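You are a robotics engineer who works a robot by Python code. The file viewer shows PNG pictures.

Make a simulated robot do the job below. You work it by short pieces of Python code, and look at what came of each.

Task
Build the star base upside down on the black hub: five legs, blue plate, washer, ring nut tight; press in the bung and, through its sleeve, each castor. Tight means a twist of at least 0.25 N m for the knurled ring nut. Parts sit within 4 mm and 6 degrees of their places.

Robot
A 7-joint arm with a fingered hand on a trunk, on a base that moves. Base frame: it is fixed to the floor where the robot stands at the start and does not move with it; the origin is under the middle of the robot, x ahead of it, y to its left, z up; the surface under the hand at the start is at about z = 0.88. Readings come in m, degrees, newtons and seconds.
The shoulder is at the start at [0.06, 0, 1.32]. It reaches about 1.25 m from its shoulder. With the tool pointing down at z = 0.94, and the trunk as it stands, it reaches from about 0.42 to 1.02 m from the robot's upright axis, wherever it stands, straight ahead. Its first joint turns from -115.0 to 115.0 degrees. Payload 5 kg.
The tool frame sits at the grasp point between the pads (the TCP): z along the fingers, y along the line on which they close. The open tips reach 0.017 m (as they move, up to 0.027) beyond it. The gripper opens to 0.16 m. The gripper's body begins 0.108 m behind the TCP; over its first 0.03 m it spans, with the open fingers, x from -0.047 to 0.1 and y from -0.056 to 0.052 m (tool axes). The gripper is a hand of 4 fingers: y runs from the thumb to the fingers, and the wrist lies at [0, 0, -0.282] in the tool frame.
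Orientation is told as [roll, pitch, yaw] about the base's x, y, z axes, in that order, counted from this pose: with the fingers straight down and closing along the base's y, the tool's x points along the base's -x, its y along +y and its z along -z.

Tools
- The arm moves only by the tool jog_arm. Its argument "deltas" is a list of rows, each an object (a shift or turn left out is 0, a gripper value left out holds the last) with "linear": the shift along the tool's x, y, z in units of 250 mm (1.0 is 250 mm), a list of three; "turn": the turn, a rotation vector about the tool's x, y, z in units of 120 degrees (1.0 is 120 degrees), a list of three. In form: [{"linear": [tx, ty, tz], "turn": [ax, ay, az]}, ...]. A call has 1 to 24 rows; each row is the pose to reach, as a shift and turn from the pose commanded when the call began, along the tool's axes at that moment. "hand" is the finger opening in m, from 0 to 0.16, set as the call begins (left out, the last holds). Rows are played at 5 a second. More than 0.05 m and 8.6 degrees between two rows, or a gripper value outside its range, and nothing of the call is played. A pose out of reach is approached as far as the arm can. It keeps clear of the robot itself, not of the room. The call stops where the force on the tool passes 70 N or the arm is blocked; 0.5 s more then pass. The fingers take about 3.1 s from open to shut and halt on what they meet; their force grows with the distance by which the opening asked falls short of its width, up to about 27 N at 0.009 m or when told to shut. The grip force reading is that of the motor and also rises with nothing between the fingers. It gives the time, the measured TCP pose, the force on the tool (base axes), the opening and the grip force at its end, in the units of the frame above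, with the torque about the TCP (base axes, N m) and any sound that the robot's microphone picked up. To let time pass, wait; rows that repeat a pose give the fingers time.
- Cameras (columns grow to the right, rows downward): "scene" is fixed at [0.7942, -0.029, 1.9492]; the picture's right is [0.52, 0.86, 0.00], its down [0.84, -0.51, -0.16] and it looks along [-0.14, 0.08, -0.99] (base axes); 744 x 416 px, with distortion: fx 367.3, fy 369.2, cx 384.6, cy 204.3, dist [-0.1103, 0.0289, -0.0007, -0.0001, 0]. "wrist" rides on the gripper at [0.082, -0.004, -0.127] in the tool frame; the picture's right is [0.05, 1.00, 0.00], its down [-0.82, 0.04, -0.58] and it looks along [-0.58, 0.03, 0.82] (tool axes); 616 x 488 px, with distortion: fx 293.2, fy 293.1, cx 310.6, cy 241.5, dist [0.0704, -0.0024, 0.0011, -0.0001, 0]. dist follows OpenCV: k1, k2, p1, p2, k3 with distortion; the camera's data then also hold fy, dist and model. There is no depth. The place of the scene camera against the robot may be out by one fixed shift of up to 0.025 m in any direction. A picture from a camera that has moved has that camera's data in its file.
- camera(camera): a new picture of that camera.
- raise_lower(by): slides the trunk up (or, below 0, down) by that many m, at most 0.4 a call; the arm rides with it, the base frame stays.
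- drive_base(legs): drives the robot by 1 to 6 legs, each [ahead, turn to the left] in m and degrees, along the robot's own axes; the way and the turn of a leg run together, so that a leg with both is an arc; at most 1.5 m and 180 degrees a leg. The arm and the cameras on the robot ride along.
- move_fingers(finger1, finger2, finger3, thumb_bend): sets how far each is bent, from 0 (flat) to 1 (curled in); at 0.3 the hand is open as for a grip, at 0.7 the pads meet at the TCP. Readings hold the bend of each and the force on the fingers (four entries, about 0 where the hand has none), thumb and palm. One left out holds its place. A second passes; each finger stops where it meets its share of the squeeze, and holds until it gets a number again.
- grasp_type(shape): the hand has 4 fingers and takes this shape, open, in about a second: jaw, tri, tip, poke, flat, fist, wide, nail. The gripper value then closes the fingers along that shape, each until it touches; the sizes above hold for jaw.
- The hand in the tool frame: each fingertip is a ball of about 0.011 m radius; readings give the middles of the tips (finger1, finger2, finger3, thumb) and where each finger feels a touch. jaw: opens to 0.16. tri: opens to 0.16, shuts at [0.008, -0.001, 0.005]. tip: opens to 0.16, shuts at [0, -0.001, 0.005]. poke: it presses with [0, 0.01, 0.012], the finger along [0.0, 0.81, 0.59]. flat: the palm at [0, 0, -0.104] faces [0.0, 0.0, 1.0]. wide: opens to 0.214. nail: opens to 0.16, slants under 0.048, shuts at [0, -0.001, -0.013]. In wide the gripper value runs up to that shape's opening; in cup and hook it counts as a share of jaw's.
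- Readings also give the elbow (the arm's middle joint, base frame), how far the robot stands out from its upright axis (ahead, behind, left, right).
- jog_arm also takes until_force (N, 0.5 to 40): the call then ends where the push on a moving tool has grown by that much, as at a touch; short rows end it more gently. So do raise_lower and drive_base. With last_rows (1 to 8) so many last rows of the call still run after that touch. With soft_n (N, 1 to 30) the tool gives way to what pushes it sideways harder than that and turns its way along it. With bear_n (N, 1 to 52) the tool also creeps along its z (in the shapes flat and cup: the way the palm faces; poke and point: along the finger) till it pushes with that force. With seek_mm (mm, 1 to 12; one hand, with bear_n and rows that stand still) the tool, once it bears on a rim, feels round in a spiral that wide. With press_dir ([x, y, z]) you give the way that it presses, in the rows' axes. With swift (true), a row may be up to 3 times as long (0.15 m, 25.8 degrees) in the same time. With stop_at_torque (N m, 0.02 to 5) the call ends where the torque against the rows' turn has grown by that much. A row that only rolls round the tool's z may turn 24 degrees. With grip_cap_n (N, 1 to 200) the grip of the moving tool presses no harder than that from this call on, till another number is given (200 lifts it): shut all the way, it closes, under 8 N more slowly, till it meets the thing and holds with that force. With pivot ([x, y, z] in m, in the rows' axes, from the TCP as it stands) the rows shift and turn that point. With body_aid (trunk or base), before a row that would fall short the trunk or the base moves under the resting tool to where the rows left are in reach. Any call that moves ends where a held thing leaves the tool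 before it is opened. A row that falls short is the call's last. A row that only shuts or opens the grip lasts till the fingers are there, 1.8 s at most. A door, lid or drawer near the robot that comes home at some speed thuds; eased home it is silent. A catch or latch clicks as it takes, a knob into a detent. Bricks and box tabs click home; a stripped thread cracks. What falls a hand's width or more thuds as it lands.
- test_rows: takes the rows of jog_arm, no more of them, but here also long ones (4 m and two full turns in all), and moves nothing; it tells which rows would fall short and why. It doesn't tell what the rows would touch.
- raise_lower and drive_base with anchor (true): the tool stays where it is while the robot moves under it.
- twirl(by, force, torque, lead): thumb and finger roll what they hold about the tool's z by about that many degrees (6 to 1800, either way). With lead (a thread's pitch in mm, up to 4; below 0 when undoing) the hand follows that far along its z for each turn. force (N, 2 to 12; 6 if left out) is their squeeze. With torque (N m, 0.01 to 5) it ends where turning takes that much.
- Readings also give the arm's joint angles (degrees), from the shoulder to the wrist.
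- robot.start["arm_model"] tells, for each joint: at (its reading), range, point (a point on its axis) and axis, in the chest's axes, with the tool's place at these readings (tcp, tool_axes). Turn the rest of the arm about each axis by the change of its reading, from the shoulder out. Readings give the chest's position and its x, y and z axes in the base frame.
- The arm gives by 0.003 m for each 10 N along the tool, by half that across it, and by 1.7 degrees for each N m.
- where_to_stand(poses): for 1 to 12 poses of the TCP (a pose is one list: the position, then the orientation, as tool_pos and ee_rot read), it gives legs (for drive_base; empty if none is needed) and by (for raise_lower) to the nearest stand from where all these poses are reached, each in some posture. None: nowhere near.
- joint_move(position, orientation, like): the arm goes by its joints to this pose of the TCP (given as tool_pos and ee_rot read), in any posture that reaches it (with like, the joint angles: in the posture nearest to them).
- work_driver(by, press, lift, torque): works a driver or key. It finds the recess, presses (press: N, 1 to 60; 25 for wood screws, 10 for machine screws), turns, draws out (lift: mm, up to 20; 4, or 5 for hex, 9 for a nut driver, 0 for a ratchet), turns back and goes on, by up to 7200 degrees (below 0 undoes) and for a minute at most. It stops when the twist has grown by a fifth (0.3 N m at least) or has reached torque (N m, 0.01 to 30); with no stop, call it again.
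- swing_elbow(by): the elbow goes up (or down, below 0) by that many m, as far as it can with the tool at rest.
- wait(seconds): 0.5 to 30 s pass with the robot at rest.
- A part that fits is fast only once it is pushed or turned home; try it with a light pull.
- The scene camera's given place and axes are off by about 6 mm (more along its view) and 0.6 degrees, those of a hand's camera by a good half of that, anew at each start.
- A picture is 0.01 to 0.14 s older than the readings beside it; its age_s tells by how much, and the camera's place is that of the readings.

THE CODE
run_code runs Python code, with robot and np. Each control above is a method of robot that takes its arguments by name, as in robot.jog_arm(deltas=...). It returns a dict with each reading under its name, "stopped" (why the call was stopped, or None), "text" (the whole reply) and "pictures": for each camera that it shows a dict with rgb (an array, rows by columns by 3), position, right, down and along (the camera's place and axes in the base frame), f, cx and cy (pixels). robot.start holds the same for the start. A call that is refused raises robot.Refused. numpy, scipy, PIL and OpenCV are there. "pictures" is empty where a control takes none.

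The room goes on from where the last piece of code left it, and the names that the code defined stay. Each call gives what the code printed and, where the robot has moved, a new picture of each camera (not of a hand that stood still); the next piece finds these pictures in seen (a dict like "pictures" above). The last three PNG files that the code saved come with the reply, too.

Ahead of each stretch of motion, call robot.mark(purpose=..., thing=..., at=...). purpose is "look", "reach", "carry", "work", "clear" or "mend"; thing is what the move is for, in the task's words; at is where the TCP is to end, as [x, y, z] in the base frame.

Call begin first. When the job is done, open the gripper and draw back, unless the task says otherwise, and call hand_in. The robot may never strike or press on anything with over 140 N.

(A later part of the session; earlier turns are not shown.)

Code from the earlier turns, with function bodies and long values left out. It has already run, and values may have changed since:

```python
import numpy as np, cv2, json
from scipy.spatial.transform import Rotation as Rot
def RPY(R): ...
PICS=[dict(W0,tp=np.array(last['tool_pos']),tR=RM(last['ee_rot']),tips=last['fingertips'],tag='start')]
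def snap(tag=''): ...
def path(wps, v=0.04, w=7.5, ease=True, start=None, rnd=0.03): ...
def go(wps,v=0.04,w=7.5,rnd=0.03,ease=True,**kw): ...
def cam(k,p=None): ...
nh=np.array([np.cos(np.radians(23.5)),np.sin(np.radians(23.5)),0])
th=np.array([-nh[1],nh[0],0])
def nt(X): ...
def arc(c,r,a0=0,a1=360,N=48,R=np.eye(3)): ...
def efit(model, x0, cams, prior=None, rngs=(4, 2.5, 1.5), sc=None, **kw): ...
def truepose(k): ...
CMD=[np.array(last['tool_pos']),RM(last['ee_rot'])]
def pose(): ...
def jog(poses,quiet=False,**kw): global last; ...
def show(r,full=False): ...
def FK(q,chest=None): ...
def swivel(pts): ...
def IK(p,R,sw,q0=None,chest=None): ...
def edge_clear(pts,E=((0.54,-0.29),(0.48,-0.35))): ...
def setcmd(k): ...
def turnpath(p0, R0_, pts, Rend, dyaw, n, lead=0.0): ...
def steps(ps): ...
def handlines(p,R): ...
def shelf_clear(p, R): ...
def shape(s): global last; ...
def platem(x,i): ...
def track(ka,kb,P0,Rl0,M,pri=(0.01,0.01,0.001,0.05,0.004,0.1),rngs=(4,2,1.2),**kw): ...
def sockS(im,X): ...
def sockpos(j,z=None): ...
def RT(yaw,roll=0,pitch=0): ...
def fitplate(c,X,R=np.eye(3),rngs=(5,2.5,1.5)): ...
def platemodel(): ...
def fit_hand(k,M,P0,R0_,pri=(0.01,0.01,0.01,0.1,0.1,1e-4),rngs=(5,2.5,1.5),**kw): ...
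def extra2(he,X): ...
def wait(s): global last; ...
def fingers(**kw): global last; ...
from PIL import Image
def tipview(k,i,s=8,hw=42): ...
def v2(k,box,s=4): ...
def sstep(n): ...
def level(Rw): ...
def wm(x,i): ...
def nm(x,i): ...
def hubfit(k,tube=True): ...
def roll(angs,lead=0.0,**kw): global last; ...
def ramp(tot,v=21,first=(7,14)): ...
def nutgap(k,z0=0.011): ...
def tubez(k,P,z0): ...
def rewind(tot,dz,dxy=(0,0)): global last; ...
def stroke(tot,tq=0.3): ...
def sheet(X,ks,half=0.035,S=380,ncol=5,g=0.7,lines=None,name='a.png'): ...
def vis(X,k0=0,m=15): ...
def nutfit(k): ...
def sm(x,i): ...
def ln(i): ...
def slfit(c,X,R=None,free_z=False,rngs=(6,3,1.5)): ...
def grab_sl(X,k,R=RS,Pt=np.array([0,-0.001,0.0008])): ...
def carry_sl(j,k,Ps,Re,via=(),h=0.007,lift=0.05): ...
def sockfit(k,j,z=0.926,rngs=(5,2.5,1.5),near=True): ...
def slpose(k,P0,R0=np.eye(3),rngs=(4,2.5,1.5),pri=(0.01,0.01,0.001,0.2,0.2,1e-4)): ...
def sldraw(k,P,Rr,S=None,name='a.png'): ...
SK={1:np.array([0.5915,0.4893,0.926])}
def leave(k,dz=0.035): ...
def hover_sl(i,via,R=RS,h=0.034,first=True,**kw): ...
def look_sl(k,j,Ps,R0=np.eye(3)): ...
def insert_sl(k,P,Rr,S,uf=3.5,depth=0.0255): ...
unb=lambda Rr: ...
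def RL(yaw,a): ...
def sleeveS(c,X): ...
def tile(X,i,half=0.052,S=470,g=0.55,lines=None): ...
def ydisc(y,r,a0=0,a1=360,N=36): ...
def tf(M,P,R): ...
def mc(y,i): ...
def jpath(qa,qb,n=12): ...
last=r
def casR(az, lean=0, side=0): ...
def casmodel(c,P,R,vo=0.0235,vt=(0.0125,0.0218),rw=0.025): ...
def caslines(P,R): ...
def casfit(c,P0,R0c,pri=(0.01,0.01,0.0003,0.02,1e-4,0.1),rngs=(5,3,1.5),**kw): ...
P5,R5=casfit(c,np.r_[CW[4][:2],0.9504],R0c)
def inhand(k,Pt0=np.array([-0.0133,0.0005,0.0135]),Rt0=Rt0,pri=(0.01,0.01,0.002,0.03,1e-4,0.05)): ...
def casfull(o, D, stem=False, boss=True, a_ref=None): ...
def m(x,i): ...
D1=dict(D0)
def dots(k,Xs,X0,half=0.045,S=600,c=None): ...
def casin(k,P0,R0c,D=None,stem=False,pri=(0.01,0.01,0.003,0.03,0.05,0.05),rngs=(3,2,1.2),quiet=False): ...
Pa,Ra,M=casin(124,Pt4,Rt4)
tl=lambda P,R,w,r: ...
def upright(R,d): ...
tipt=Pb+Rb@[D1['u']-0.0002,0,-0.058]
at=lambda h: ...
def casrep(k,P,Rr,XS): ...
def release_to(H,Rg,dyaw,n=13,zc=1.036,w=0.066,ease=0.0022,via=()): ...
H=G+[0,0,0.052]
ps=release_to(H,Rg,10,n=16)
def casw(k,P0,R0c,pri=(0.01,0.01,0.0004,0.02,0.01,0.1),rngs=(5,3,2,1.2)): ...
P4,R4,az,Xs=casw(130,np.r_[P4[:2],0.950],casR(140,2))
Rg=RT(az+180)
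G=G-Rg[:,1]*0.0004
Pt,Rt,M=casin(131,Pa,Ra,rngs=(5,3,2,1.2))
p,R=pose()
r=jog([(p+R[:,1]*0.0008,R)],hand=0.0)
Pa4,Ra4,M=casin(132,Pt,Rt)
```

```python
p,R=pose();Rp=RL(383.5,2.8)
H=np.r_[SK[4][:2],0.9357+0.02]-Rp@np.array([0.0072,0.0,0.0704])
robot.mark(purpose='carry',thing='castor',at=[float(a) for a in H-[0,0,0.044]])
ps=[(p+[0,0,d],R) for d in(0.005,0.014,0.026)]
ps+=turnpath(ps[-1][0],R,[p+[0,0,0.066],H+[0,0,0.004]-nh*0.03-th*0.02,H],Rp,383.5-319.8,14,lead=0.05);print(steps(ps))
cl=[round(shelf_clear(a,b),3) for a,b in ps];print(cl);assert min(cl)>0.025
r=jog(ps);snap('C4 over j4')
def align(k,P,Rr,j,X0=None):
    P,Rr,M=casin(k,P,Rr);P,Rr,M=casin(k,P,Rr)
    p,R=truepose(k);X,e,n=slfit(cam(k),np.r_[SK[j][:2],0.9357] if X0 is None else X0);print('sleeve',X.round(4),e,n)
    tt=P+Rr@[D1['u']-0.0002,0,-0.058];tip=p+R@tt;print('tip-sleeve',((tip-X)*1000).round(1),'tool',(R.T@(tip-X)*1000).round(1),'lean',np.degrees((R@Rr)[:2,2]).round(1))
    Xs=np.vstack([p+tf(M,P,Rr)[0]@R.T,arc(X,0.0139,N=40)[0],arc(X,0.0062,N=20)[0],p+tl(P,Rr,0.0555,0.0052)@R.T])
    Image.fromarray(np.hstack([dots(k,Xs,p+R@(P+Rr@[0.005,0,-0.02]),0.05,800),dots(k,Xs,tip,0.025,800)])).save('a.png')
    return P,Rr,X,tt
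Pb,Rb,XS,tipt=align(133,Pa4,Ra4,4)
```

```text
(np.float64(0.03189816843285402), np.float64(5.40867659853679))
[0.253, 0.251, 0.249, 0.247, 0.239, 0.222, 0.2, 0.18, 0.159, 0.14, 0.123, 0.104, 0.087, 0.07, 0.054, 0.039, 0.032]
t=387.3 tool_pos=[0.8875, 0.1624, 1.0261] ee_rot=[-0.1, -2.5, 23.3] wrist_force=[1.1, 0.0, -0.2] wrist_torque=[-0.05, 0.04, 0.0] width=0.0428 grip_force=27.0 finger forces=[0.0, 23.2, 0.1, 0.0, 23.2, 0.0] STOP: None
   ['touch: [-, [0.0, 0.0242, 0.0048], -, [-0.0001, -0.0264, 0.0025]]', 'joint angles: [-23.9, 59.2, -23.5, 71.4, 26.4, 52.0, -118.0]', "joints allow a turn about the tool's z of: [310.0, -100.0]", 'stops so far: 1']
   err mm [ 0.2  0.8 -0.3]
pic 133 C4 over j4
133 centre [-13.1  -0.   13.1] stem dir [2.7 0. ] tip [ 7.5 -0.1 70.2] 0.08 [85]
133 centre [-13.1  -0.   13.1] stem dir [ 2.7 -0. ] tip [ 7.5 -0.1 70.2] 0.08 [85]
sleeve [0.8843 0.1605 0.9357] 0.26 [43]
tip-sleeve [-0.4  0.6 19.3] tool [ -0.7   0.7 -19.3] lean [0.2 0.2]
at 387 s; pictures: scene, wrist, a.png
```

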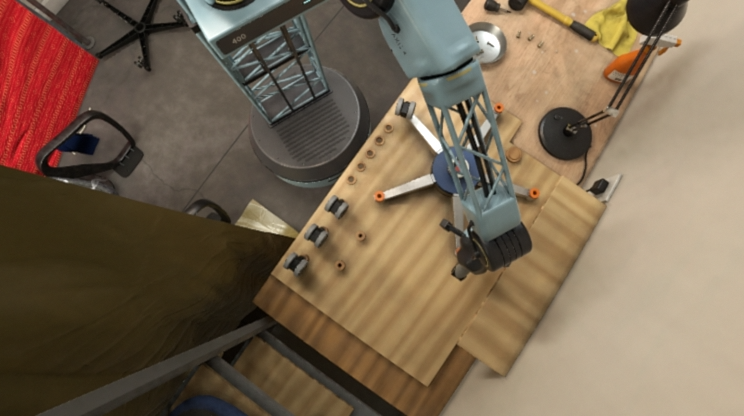

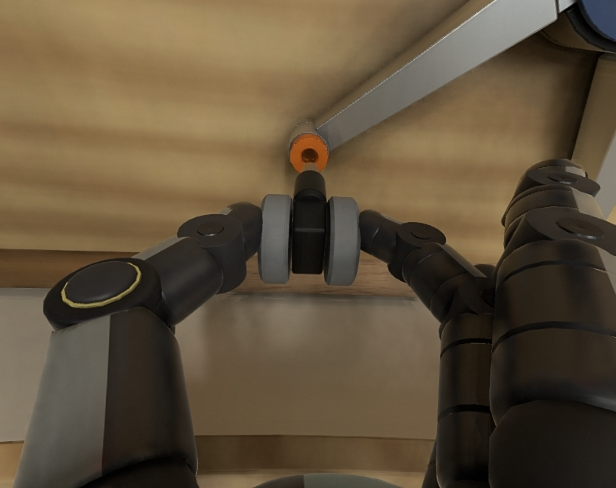

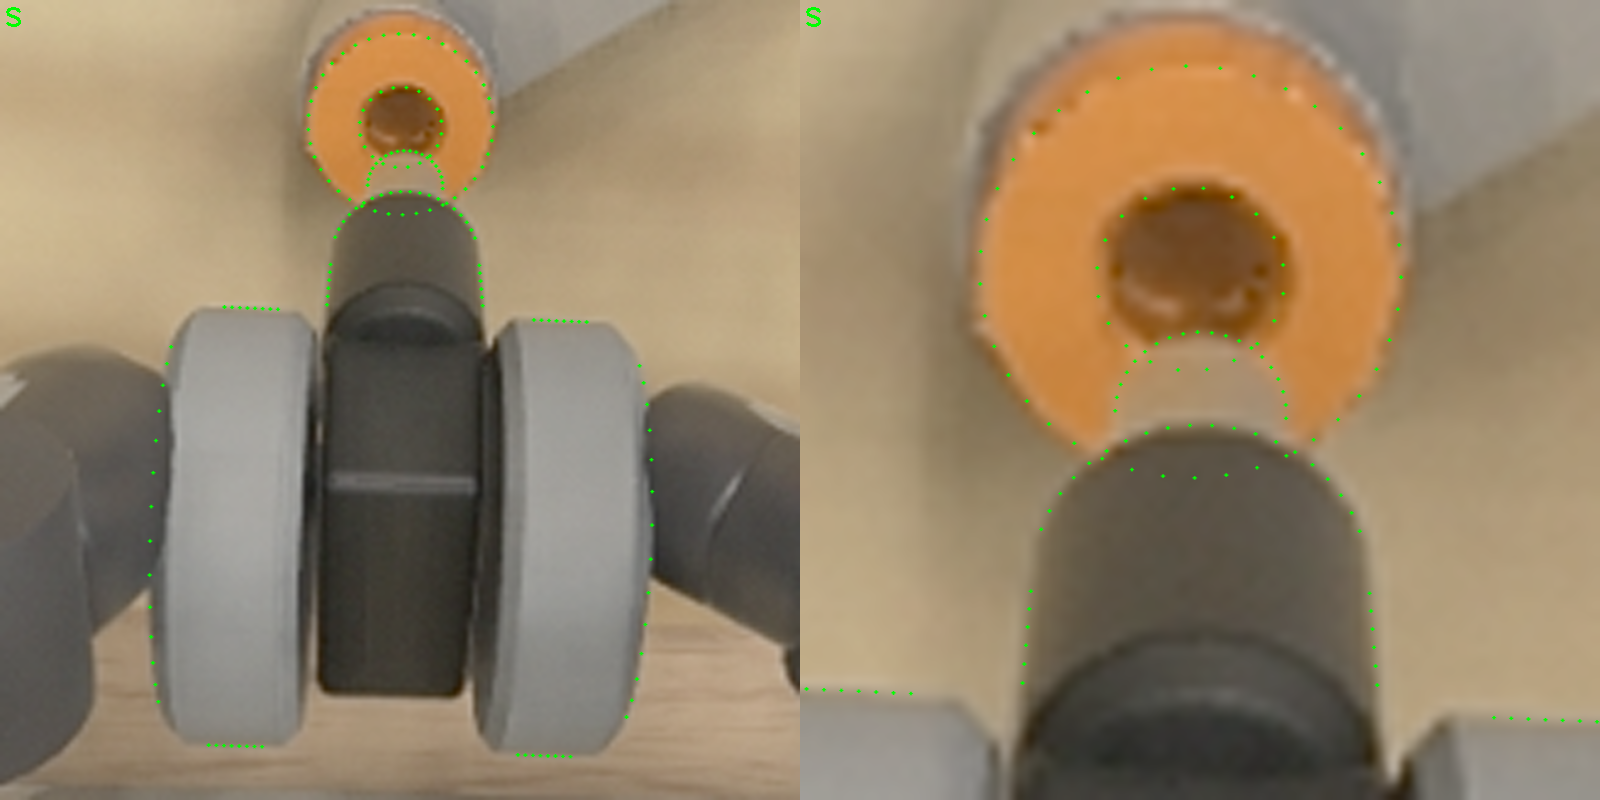

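```python
def insert(k,P,Rr,X,tt,F=15):
    setcmd(k);p,R=pose();Rn=upright(R,-Rr[:,2]);at=lambda h:X+[0,0,h]-Rn@tt
    h0=(p+R@tt)[2]-X[2]
    robot.mark(purpose='work',thing='castor',at=[float(a) for a in at(-0.0235)])
    hs=list(np.linspace(h0,0.004,max(2,int(np.ceil((h0-0.004)/0.005))+1))[1:])+[0.001,-0.002,-0.006,-0.010,-0.014,-0.018]+list(np.arange(-0.021,-0.037,-0.0018))
    r=jog([(at(h),Rn) for h in hs],until_force=F);snap('castor in');k2=len(PICS)-1
    P,Rr=casrep(k2,P,Rr,X);Image.fromarray(tile(X,k2,0.035,800,0.7,[arc(X,0.0139,0,359)[0]])).save('a.png');return P,Rr
Pc,Rc_=insert(133,Pb,Rb,XS,tipt)
```

```text
t=391.5 tool_pos=[0.8882, 0.1615, 0.9834] ee_rot=[0.2, -3.1, 23.8] wrist_force=[0.5, -0.5, 2.4] wrist_torque=[-0.04, 0.0, 0.01] width=0.0429 grip_force=26.7 finger forces=[0.1, 25.0, 0.0, 0.1, 24.9, 0.0] STOP: stopped in row 19: the force on the tool changed by as much as was asked; the commanded pose now lies on the row's line, as far along as the tool got
   ['touch: [-, [-0.0007, 0.0235, 0.005], -, [0.0004, -0.0259, 0.0028]]', 'joint angles: [-23.2, 62.3, -22.6, 71.0, 27.8, 49.0, -119.5]', "joints allow a turn about the tool's z of: [310.0, -100.0]", 'heard: snap', 'stops so far: 1', "stopped in row 19: the force on the tool changed by as much as was asked; the commanded pose now lies on the row's line, as far along as the tool got"]
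   err mm [ 0.4 -0.6 12.6]
pic 134 castor in
134 centre [-13.    0.1  13.1] stem dir [ 3.1 -0.5] tip [ 7.9 -0.4 70. ] 0.17 [83]
   wheel centre [0.902  0.1665 0.9703] stem lean [-0.1  0.4] tcp [0.8895 0.1609 0.9827]
at 392 s; pictures: scene, wrist, a.png
```

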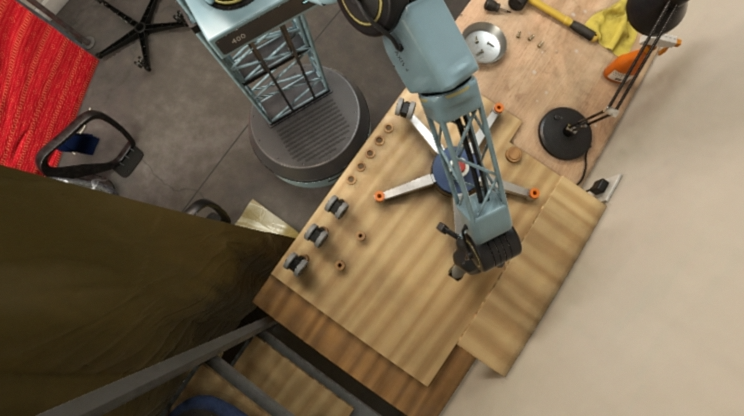

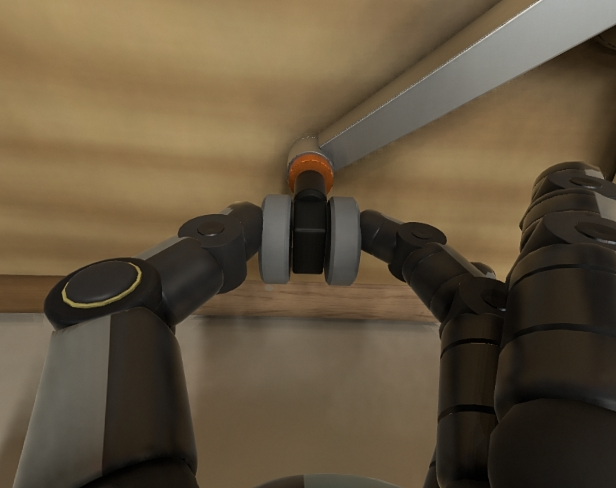

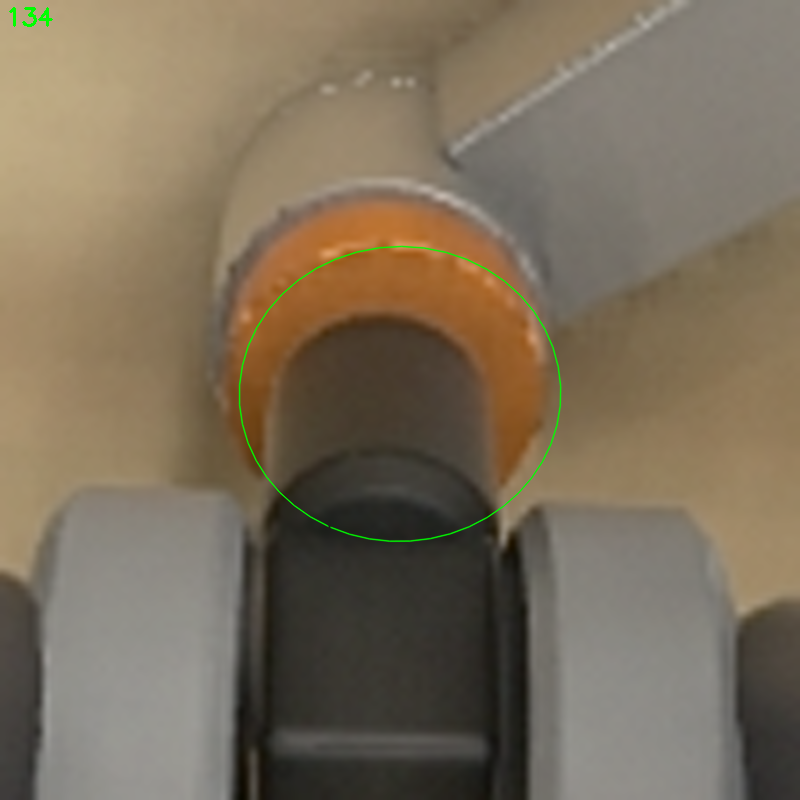

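```python
def pull(k,P,Rr,X,d=0.0032):
    setcmd(k);p,R=pose()
    robot.mark(purpose='work',thing='castor',at=[float(a) for a in p])
    r=jog([(p+[0,0,a],R) for a in (d*0.3,d*0.65,d,d,d)]);snap('pulled');return casrep(len(PICS)-1,P,Rr,X)
Pc,Rc_=pull(134,Pc,Rc_,XS)
print(swivel(FK(last['joint angles'])[2]))
P5,R5,az,Xs=casw(130,np.r_[P5[:2],0.950],casR(113.5,2))
P5b,R5b,az,Xsb=casw(131,np.r_[P5[:2],0.950],casR(113.5,2))
Image.fromarray(np.hstack([dots(130,Xs,P5-[0,0,0.01],0.06),dots(131,Xsb,P5-[0,0,0.01],0.06)])).save('a.png')
Rg=RT(293.5);G=P5+R5@np.array([0.013,0,0]);G[2]=0.9632
for sw in(-10,0,10,20,30,40):
    for dz in(0,0.06):
        q,e=IK(G+[0,0,dz],Rg,sw,q0=[-27,50,-44,107,49,44,-68]);print(sw,dz,np.round(q),round(e,2),edge_clear(FK(q)[2]))
```

```text
t=392.6 tool_pos=[0.8874, 0.1616, 0.9842] ee_rot=[0.2, -3.0, 23.8] wrist_force=[2.7, -1.6, -3.4] wrist_torque=[-0.04, -0.01, 0.0] width=0.0428 grip_force=27.7 finger forces=[0.0, 23.2, 0.1, 0.1, 25.3, 0.0] STOP: None
   ['mean force: [2.61, -0.53, -2.8]', 'touch: [-, [0.0004, 0.0249, 0.0055], -, [-0.0003, -0.026, 0.0038]]', 'joint angles: [-23.2, 62.1, -22.5, 71.3, 27.7, 48.9, -119.4]', "joints allow a turn about the tool's z of: [310.0, -100.0]", 'stops so far: 1']
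   err mm [-2.1  0.7 -1.7]
pic 135 pulled
135 centre [-13.1  -0.1  13.4] stem dir [ 3.  -0.7] tip [ 7.7 -0.7 70.4] 0.17 [83]
   wheel centre [0.9005 0.166  0.9713] stem lean [-0.2  0.4] tcp [0.8879 0.1604 0.984 ]
19.81180397066283
cas [ 0.6751 -0.2421  0.9496] nt [ 0.5226 -0.4912  0.9496] az 114.4 d [ 1.2  0.6 -0.4] 0.14 [84]
cas [ 0.6767 -0.2423  0.9503] nt [ 0.524  -0.4921  0.9503] az 116.9 d [ 1.6 -0.2  0.3] 0.3 [67]
-10 0 [ 31.  48.  13. 105. -21.  29. -27.] 0.0 [0.076, 0.143]
-10 0.06 [ 32.  43.  15. 105. -18.  34. -29.] 0.0 [0.078, 0.147]
0 0 [ 21.  47.  -0. 105.  -0.  28. -44.] 0.0 [0.102, 0.179]
0 0.06 [ 21.  42.  -0. 105.  -0.  33. -44.] 0.0 [0.102, 0.179]
10 0 [ 10.  48. -13. 105.  20.  29. -61.] 0.0 [0.122, 0.206]
10 0.06 [  9.  43. -15. 105.  18.  34. -59.] 0.0 [0.121, 0.204]
20 0 [  1.  51. -26. 105.  38.  34. -75.] 0.0 [0.135, 0.22]
20 0.06 [ -1.  46. -29. 105.  34.  38. -72.] 0.0 [0.133, 0.218]
30 0 [ -7.  55. -37. 105.  52.  39. -84.] 0.0 [0.141, 0.224]
30 0.06 [ -9.  50. -41. 105.  47.  43. -81.] 0.0 [0.139, 0.223]
40 0 [-14.  60. -48. 105.  62.  46. -91.] 0.0 [0.143, 0.224]
40 0.06 [-16.  55. -51. 105.  57.  50. -88.] 0.0 [0.142, 0.224]
at 393 s; pictures: scene, wrist, a.png
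```

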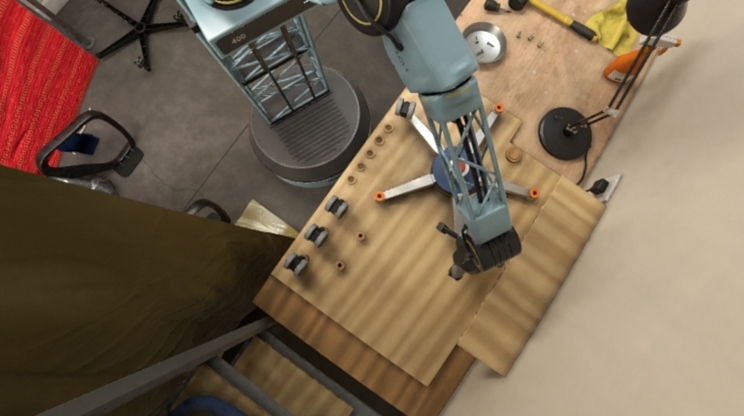

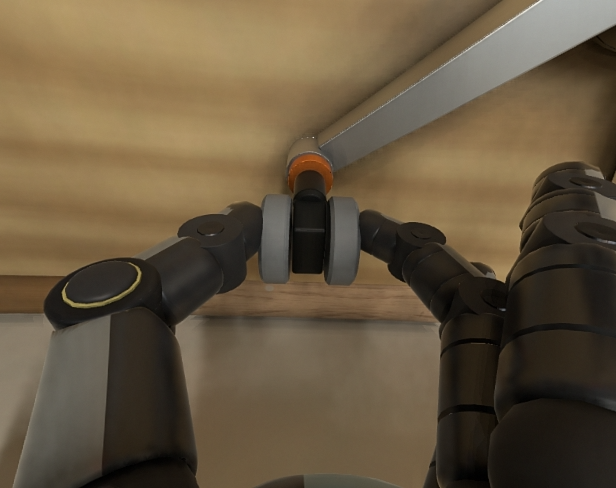

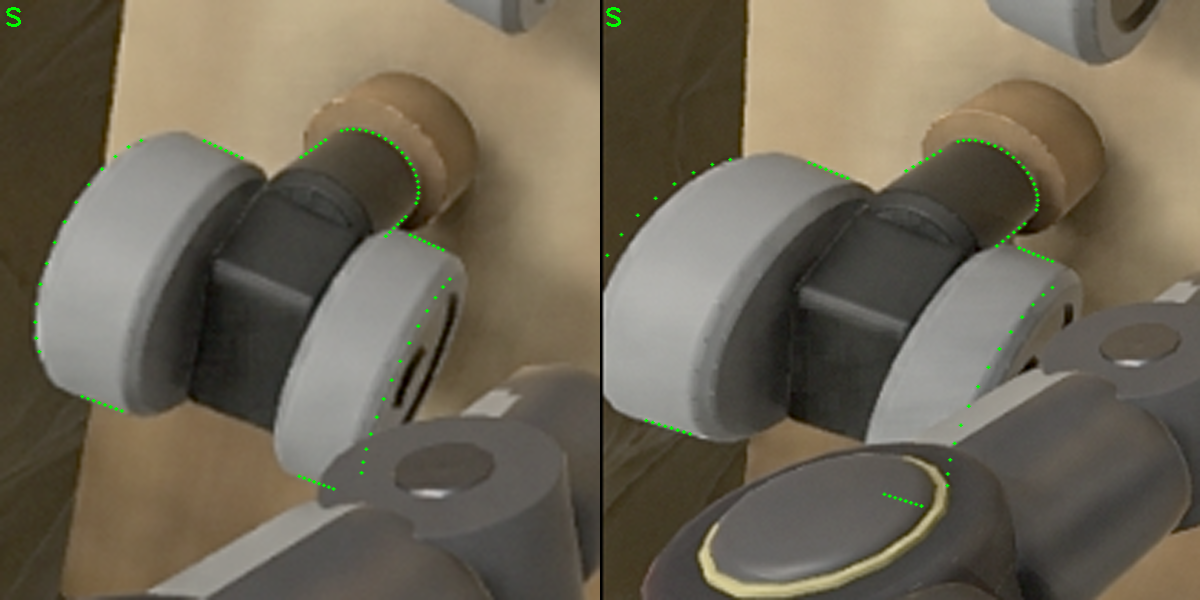

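```python
p,R=pose();r=jog([(p+[0,0,a],R) for a in(0.0008,0.0014,0.0014,0.0014)]);snap('pulled');Pc,Rc_=casrep(136,Pc,Rc_,XS)
print([l for l in r['text'].split('\n') if 'mean force' in l])
```

```text
t=393.5 tool_pos=[0.8875, 0.1617, 0.9846] ee_rot=[0.2, -2.9, 23.6] wrist_force=[1.8, 0.1, -6.0] wrist_torque=[-0.04, -0.02, -0.02] width=0.0424 grip_force=27.4 finger forces=[0.0, 22.6, 0.0, 0.0, 23.9, 0.0] STOP: None
   ['mean force: [2.06, -1.16, -5.66]', 'touch: [-, [-0.0003, 0.0243, 0.0047], -, [0.0, -0.0266, 0.003]]', 'joint angles: [-23.2, 62.1, -22.5, 71.2, 27.7, 49.1, -119.4]', "joints allow a turn about the tool's z of: [310.0, -100.0]", 'stops so far: 1']
   err mm [-1.3  0.6 -2.1]
pic 136 pulled
136 centre [-13.1  -0.   13.6] stem dir [ 3.  -0.8] tip [ 7.7 -0.9 70.6] 0.17 [83]
   wheel centre [0.9006 0.1662 0.9715] stem lean [-0.2  0.5] tcp [0.888  0.1606 0.9844]
['mean force: [2.06, -1.16, -5.66]']
at 394 s; pictures: scene, wrist
```

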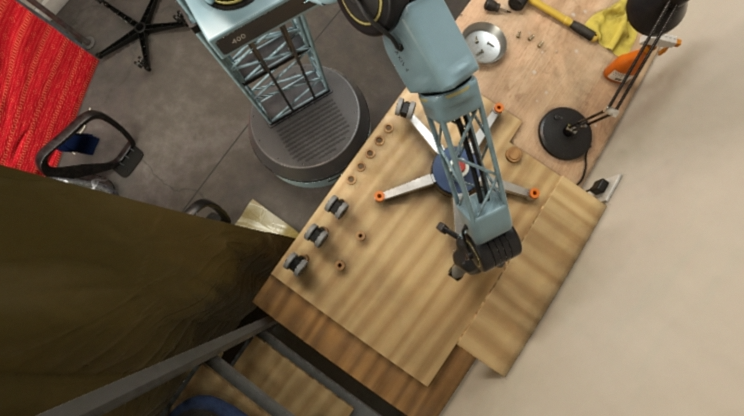

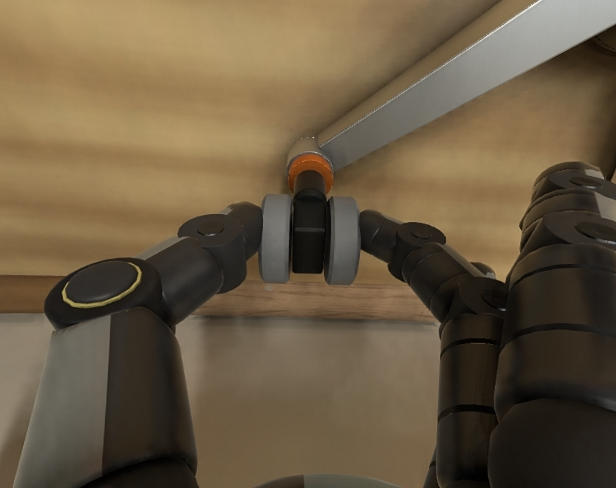

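```python
p,R=pose();U=np.r_[p[:2],1.04]-nh*0.025
Rg=RT(294.2);G=P5+R5@np.array([0.013,0,0]);G[2]=0.9632;G=G-Rg[:,1]*0.0004;H=G+[0,0,0.058]
qa,e=IK(U,R,20,q0=last['joint angles']);qb,e2=IK(H,Rg,24,q0=[-27,50,-44,107,49,44,-68]);print(qa.round(),qb.round())
for s in np.linspace(0,1,13):
    f=FK(qa+(qb-qa)*s);print(round(s,2),np.round(f[0],3),RPY(f[1]).round(0),round(shelf_clear(f[0],f[1]),3),edge_clear(f[2]))
```

```text
[ -25.   56.  -24.   77.   28.   50. -121.] [ -4.  47. -34. 105.  40.  40. -77.]
0.0 [0.866 0.151 1.04 ] [ 0. -3. 24.] 0.056 [0.451, 0.514]
0.08 [0.859 0.114 1.037] [ 0. -3. 16.] 0.068 [0.431, 0.497]
0.17 [0.851 0.077 1.035] [ 1. -2.  9.] 0.081 [0.409, 0.478]
0.25 [0.84  0.041 1.033] [ 1. -2.  2.] 0.098 [0.386, 0.458]
0.33 [0.828 0.006 1.031] [ 1. -2. -6.] 0.116 [0.362, 0.437]
0.42 [ 0.814 -0.028  1.029] [  1.  -1. -13.] 0.138 [0.337, 0.414]
0.5 [ 0.798 -0.061  1.027] [  1.  -1. -20.] 0.162 [0.31, 0.39]
0.58 [ 0.78  -0.093  1.026] [  1.  -1. -28.] 0.188 [0.283, 0.364]
0.67 [ 0.761 -0.123  1.025] [  1.  -1. -35.] 0.217 [0.255, 0.337]
0.75 [ 0.74  -0.153  1.024] [  1.  -0. -43.] 0.251 [0.226, 0.309]
0.83 [ 0.718 -0.18   1.023] [  0.  -0. -51.] 0.29 [0.196, 0.281]
0.92 [ 0.694 -0.206  1.022] [  0.  -0. -58.] 0.327 [0.166, 0.251]
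1.0 [ 0.669 -0.23   1.021] [ -0.   0. -66.] 0.357 [0.136, 0.221]
at 394 s; pictures: none, as the robot has not moved
```

```python
def letgo(U,ease=0.002,w=0.066,RU=None,v=0.022):
    p,R=pose();p=p-[0,0,ease]
    robot.mark(purpose='clear',thing='castor',at=[float(a) for a in U])
    r=jog([(p,R),(p,R)],hand=w);print(r['fingertips'])
    assert r['width']>0.056
    RU=R if RU is None else RU
    return go([(np.r_[p[:2],p[2]+0.036],R),(U,RU)],v=v,rnd=0.012)
r=letgo(U)
robot.mark(purpose='reach',thing='castor',at=[float(a) for a in G])
r=robot.joint_move(position=[float(a) for a in H],orientation=[float(a) for a in RPY(Rg)],like=[float(a) for a in qb]);last=r;CMD[0],CMD[1]=H.copy(),Rg;show(r)
snap('over C5');print(swivel(FK(last['joint angles'])[2]),edge_clear(FK(last['joint angles'])[2]))
```

```text
t=394.4 tool_pos=[0.8864, 0.1632, 0.9856] ee_rot=[0.2, -3.0, 23.7] wrist_force=[0.5, -0.6, -0.3] wrist_torque=[0.0, 0.03, 0.0] width=0.0483 grip_force=0.1 finger forces=[0.0, 0.1, 0.0, 0.1, 0.7, 0.0] STOP: None
   ['touch: [-, -, -, [-0.0001, -0.0272, 0.003]]', 'joint angles: [-23.2, 62.0, -22.4, 71.3, 27.7, 49.0, -119.5]', "joints allow a turn about the tool's z of: [310.0, -100.0]", 'stops so far: 1']
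   err mm [-2.4  2.1  0.9]
[[0.0299, 0.1089, -0.0002], [-0.0002, 0.0316, 0.0058], [-0.0294, 0.0936, 0.0051], [0.0008, -0.0374, 0.0034]]
Traceback (most recent call last):
  File "code203", line 8, in <module>
    r=letgo(U)
  File "code203", line 5, in letgo
    assert r['width']>0.056
           ^^^^^^^^^^^^^^^^
AssertionError
at 394 s; pictures: scene, wrist
```

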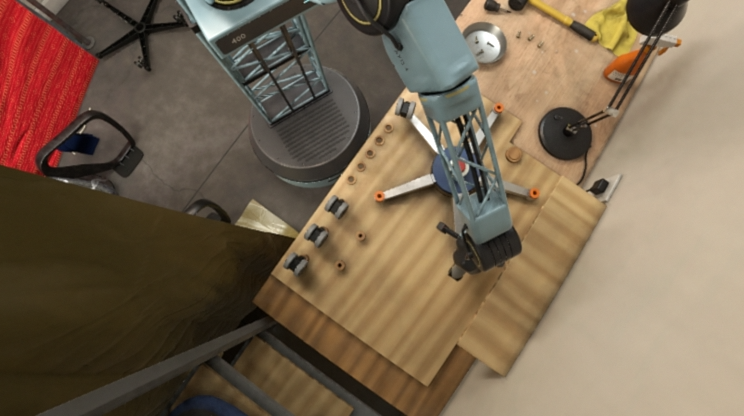

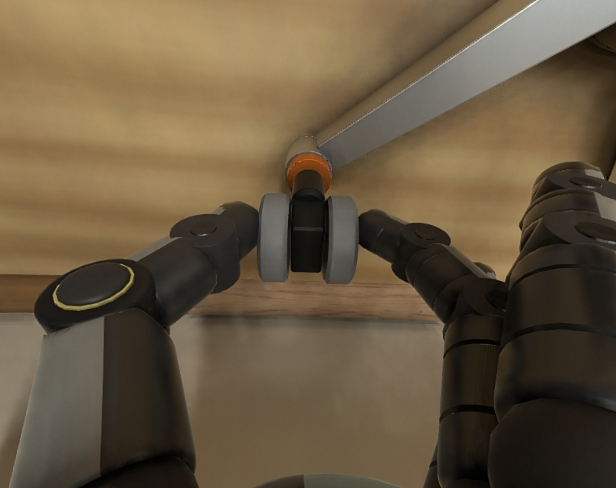

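```python
def letgo(U,ease=0.002,w=0.066,RU=None,v=0.022):
    p,R=pose();p=p-[0,0,ease]
    robot.mark(purpose='clear',thing='castor',at=[float(a) for a in U])
    RU=R if RU is None else RU
    ps=[(p,R)]*4+path([(np.r_[p[:2],p[2]+0.036],R),(U,RU)],v=v,rnd=0.012,start=(p,R))
    return jog(ps,hand=w)
p,R=pose()
r=go([(np.r_[p[:2],p[2]+0.036],R),(U,R)],v=0.02,rnd=0.012)
assert r['width']>0.06 and not r['stopped']
robot.mark(purpose='reach',thing='castor',at=[float(a) for a in G])
r=robot.joint_move(position=[float(a) for a in H],orientation=[float(a) for a in RPY(Rg)],like=[float(a) for a in qb]);last=r;CMD[0],CMD[1]=H.copy(),Rg;show(r)
snap('over C5');print(swivel(FK(last['joint angles'])[2]),edge_clear(FK(last['joint angles'])[2]))
P5,R5,az,Xs=casw(len(PICS)-1,np.r_[P5[:2],0.950],casR(114.2,2))
Image.fromarray(dots(len(PICS)-1,Xs,P5-[0,0,0.01])).save('a.png')
```

```text
t=396.2 tool_pos=[0.8673, 0.1495, 1.0398] ee_rot=[0.2, -3.0, 23.7] wrist_force=[0.5, -1.0, -0.4] wrist_torque=[-0.01, -0.03, -0.01] width=0.0657 grip_force=0.0 finger forces=[0.1, 0.0, 0.0, 0.1, 0.0, 0.0] STOP: None
   ['joint angles: [-24.1, 55.9, -23.7, 76.8, 27.1, 49.8, -120.7]', "joints allow a turn about the tool's z of: [310.0, -100.0]", 'stops so far: 1']
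   err mm [ 1.4 -1.7 -0.2]
t=398.5 tool_pos=[0.6692, -0.2318, 1.0212] ee_rot=[0.0, 0.1, -65.8] wrist_force=[0.7, -1.0, -0.3] wrist_torque=[0.08, 0.01, -0.02] width=0.0657 grip_force=0.1 finger forces=[0.0, 0.1, 0.0, 0.0, 0.1, 0.1] STOP: None
   ['joint angles: [-3.5, 47.0, -32.5, 105.4, 38.7, 39.2, -76.1]', 'stops so far: 1']
pic 137 over C5
23.144088933207847 [0.133, 0.217]
cas [ 0.6758 -0.2417  0.95  ] nt [ 0.5233 -0.4911  0.95  ] az 115.3 d [ 0.6  0.4 -0. ] 0.09 [74]
at 399 s; pictures: scene, wrist, a.png
```

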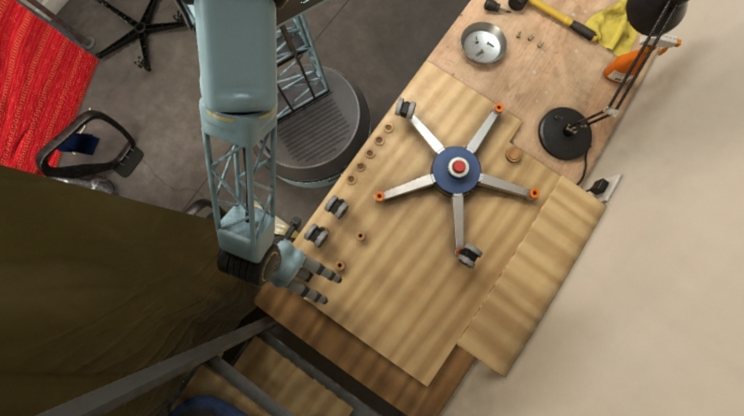

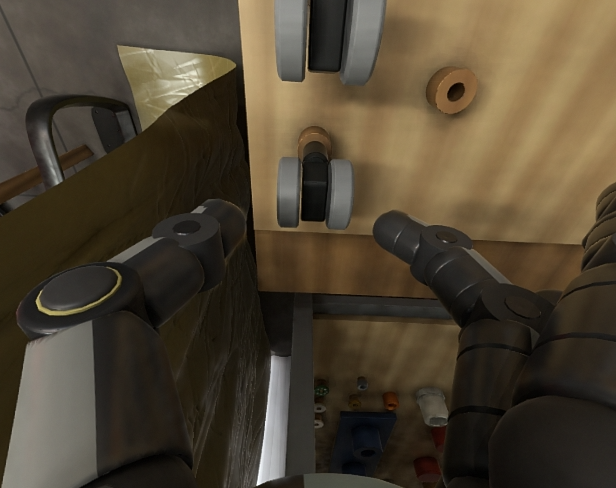

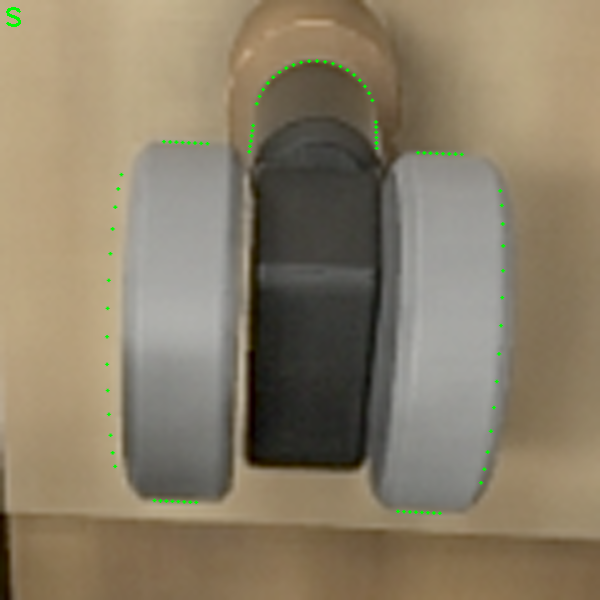

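```python
P5,R5,az,Xs=casw(137,P5+nh*0.002,casR(114.2,2),rngs=(3,2,1.2))
Image.fromarray(dots(137,Xs,P5-[0,0,0.01])).save('a.png')
setcmd(137)
Rg=RT(az+180);G=P5+R5@np.array([0.013,0,0]);G[2]=0.9632;G=G-Rg[:,1]*0.0004;print(G,pose()[0])
assert np.linalg.norm((G-pose()[0])[:2])<0.006 and abs(az-114)<4
r=go([(G+[0,0,0.035],Rg),(G,Rg)],v=0.02,until_force=5)
snap('at C5');Pt,Rt,M=casin(138,Pa,Ra,rngs=(5,3,2,1.2));print(edge_clear(FK(last['joint angles'])[2]))
```

```text
cas [ 0.6766 -0.2413  0.9499] nt [ 0.5243 -0.4911  0.9499] az 114.1 d [-1.  -0.4 -0. ] 0.13 [82]
[ 0.6709 -0.2296  0.9632] [ 0.6679 -0.2314  1.0208]
t=401.2 tool_pos=[0.6714, -0.2293, 0.9628] ee_rot=[-0.1, 0.1, -65.8] wrist_force=[-0.4, 0.6, 0.1] wrist_torque=[-0.01, 0.02, -0.03] width=0.0657 grip_force=0.1 finger forces=[0.1, 0.0, 0.1, 0.0, 0.1, 0.2] STOP: None
   ['joint angles: [-1.0, 51.7, -28.6, 104.3, 40.8, 34.8, -77.3]', "joints allow a turn about the tool's z of: [270.0, -180.0]", 'stops so far: 1']
   err mm [ 0.5  0.3 -0.4]
pic 138 at C5
138 centre [-13.2   1.3  13.2] stem dir [2.1 0.4] tip [ 6.8  1.6 70.5] 0.2 [91]
[0.138, 0.222]
at 401 s; pictures: scene, wrist, a.png
```

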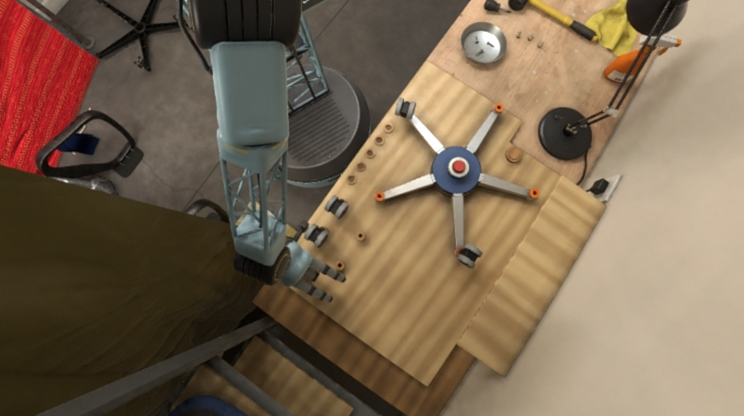

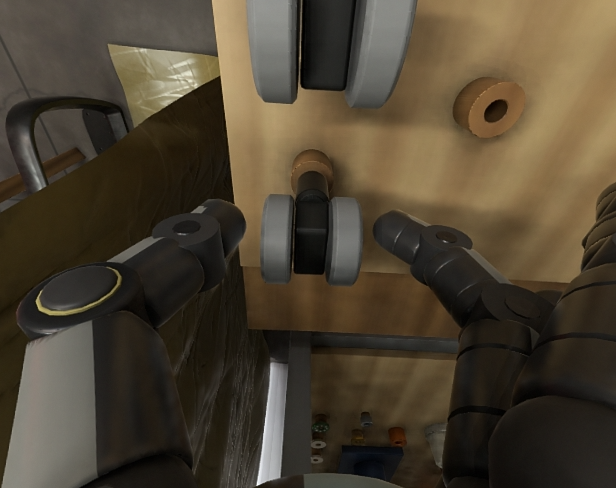

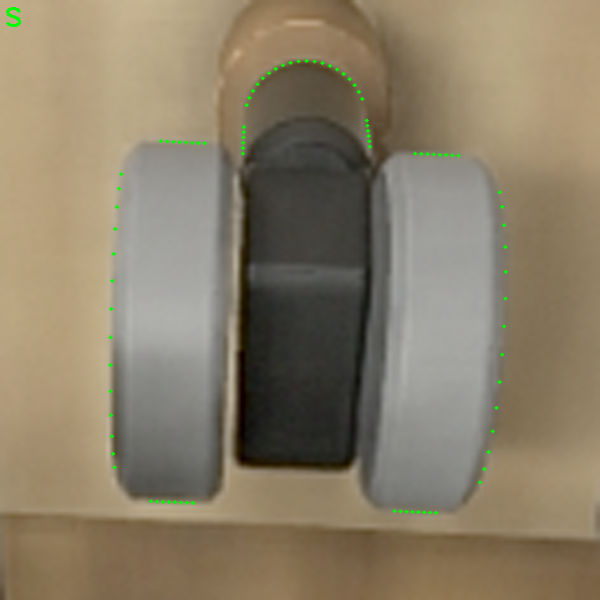

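```python
setcmd(138);p,R=pose()
r=jog([(p+R[:,1]*0.0008,R)],hand=0.0);print(r['fingertips'])
if r['grip_force']<22: r=wait(0.6)
assert r['grip_force']>22 and 0.04<r['width']<0.05
snap('C5 gripped');Pa5,Ra5,M=casin(139,Pt,Rt)
p,R=pose();Rp=RL(305,2.9)
H=np.r_[SK[1][:2],0.9357+0.02]-Rp@np.array([0.0074,0.0,0.0704])
robot.mark(purpose='carry',thing='castor',at=[float(a) for a in H-[0,0,0.044]])
ps=[(p+[0,0,d],R) for d in(0.005,0.014,0.026)]
ps+=turnpath(ps[-1][0],R,[p+[0,0,0.112]+nh*0.005,np.r_[H[:2],1.07]+[0.01,-0.12,0],H+[0,0,0.012],H],Rp,305-294.2,21,lead=0.05);print(steps(ps),[a.round(3) for a,_ in ps[3:8]])
assert steps(ps)[0]<0.05
r=jog(ps);snap('C5 over j1')
Pb,Rb,XS,tipt=align(140,Pa5,Ra5,1)
```

```text
t=402.9 tool_pos=[0.6733, -0.2283, 0.9623] ee_rot=[0.0, 0.0, -65.8] wrist_force=[-0.5, 0.0, -0.4] wrist_torque=[0.01, 0.0, 0.01] width=0.0435 grip_force=26.6 finger forces=[0.0, 24.8, 0.0, 0.1, 25.1, 0.0] STOP: None
   ['touch: [-, [-0.0001, 0.0242, 0.0056], -, [-0.0002, -0.0242, 0.0043]]', 'joint angles: [-1.0, 51.8, -28.5, 104.2, 40.8, 34.8, -77.2]', "joints allow a turn about the tool's z of: [270.0, -180.0]", 'stops so far: 1']
   err mm [2.9 0.5 0.1]
[[0.0301, 0.1113, -0.004], [0.0001, 0.032, 0.0062], [-0.0302, 0.1096, -0.0042], [-0.0005, -0.0339, 0.0042]]
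pic 139 C5 gripped
139 centre [-13.    0.8  12.9] stem dir [ 2.  -1.1] tip [ 6.8 -0.3 70.2] 0.17 [90]
(np.float64(0.043998994294806464), np.float64(0.6012241647490144)) [array([ 0.672, -0.228,  1.004]), array([ 0.674, -0.227,  1.038]), array([ 0.674, -0.216,  1.069]), array([ 0.67 , -0.177,  1.074]), array([ 0.665, -0.135,  1.074])]
t=408.2 tool_pos=[0.5972, 0.4869, 1.0294] ee_rot=[0.1, -2.8, -55.2] wrist_force=[0.4, -0.1, -0.1] wrist_torque=[0.0, -0.01, 0.01] width=0.0433 grip_force=27.1 finger forces=[0.1, 25.0, 0.1, 0.1, 25.0, 0.0] STOP: None
   ['touch: [-, [-0.0009, 0.0247, 0.0052], -, [0.0013, -0.025, 0.0036]]', 'joint angles: [-65.9, 52.3, -33.6, 92.6, 33.3, 45.7, -15.9]', "joints allow a turn about the tool's z of: [210.0, -220.0]", 'stops so far: 1']
   err mm [3.5 0.7 3. ]
pic 140 C5 over j1
140 centre [-13.2   0.8  13.1] stem dir [ 2.3 -1.7] tip [ 7.  -0.8 70.3] 0.1 [91]
140 centre [-13.2   0.8  13.1] stem dir [ 2.4 -1.7] tip [ 7.  -0.8 70.3] 0.08 [90]
sleeve [0.5898 0.4884 0.9357] 0.19 [48]
tip-sleeve [ 2.7 -0.6 23.1] tool [ -3.2   2.  -22.9] lean [1.  1.3]
at 408 s; pictures: scene, wrist, a.png
```

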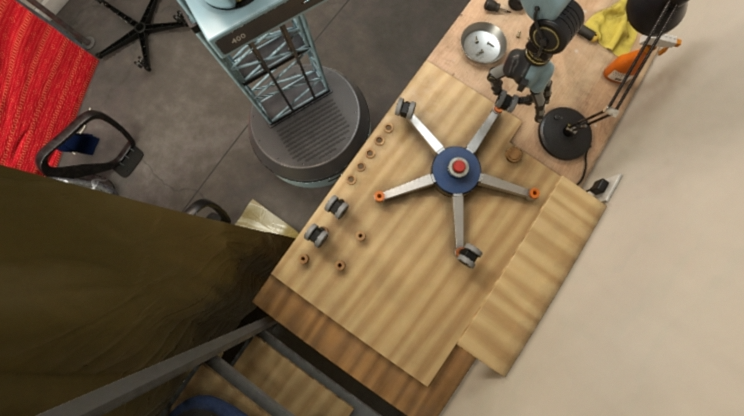

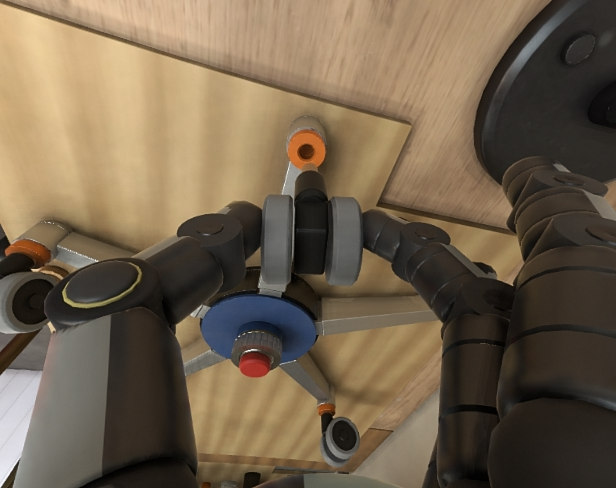

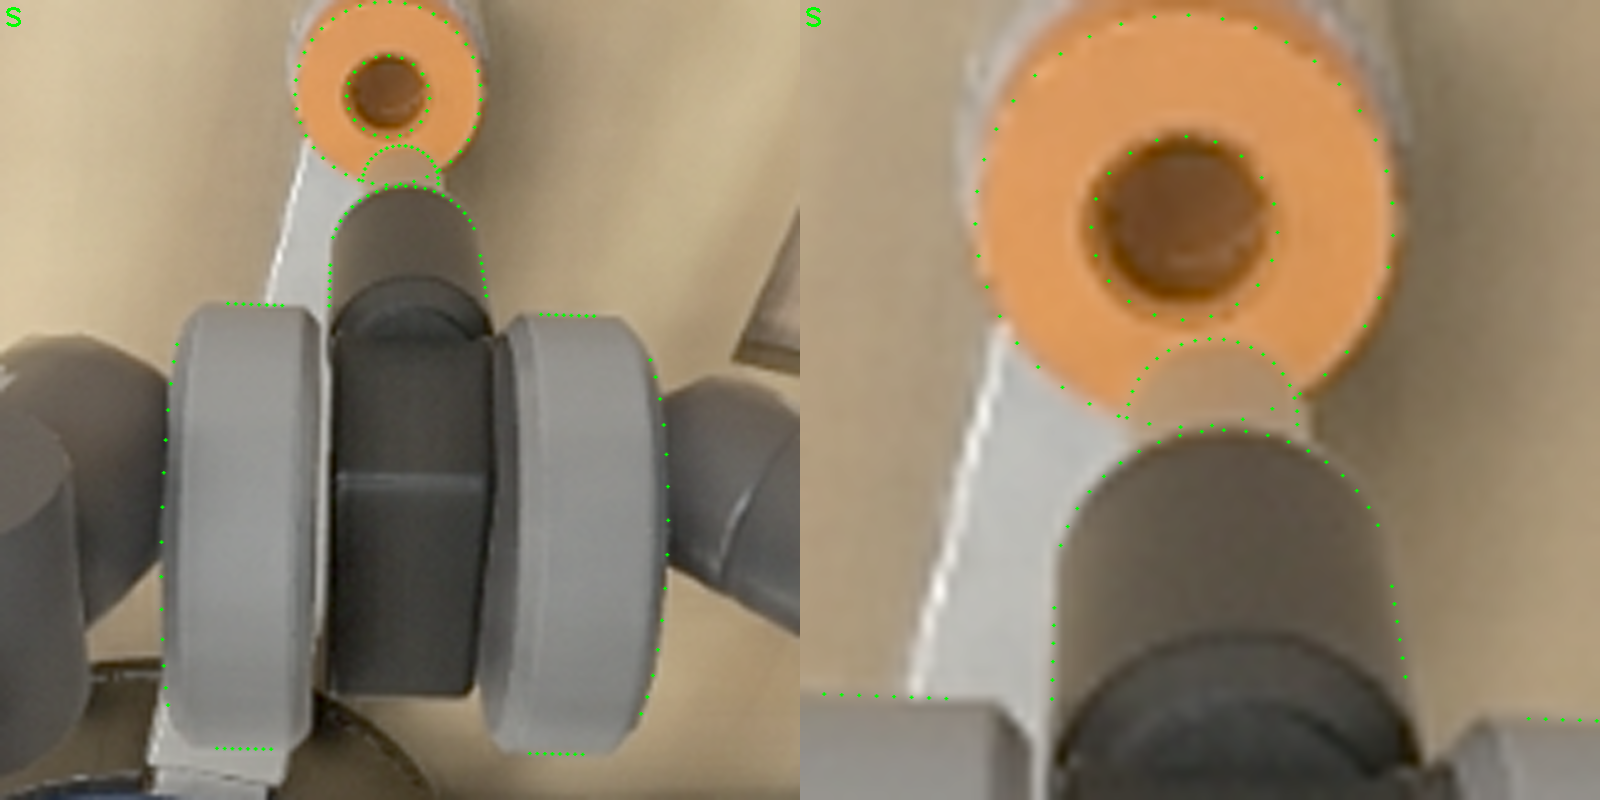

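```python
Pc,Rc_=insert(140,Pb,Rb,XS,tipt+[0,0.0002,0])
```

```text
t=412.2 tool_pos=[0.5951, 0.4852, 0.9832] ee_rot=[1.4, -2.4, -55.1] wrist_force=[0.0, -1.7, 2.9] wrist_torque=[0.01, -0.05, 0.01] width=0.0436 grip_force=26.7 finger forces=[0.0, 27.1, 0.0, 0.0, 27.6, 0.1] STOP: stopped in row 17: the force on the tool changed by as much as was asked; the commanded pose now lies on the row's line, as far along as the tool got
   ['touch: [-, [-0.001, 0.025, 0.0055], -, [0.0001, -0.0244, 0.0038]]', 'joint angles: [-64.6, 54.8, -31.2, 93.9, 36.2, 40.5, -18.1]', "joints allow a turn about the tool's z of: [210.0, -220.0]", 'heard: snap', 'stops so far: 1', "stopped in row 17: the force on the tool changed by as much as was asked; the commanded pose now lies on the row's line, as far along as the tool got"]
   err mm [ 4.3  0.8 12.4]
pic 141 castor in
141 centre [-13.1   1.1  12.8] stem dir [ 2.3 -1.5] tip [ 7.  -0.4 70. ] 0.09 [92]
   wheel centre [0.6015 0.4743 0.9712] stem lean [ 0.2 -0. ] tcp [0.5926 0.4846 0.9835]
at 412 s; pictures: scene, wrist, a.png
```

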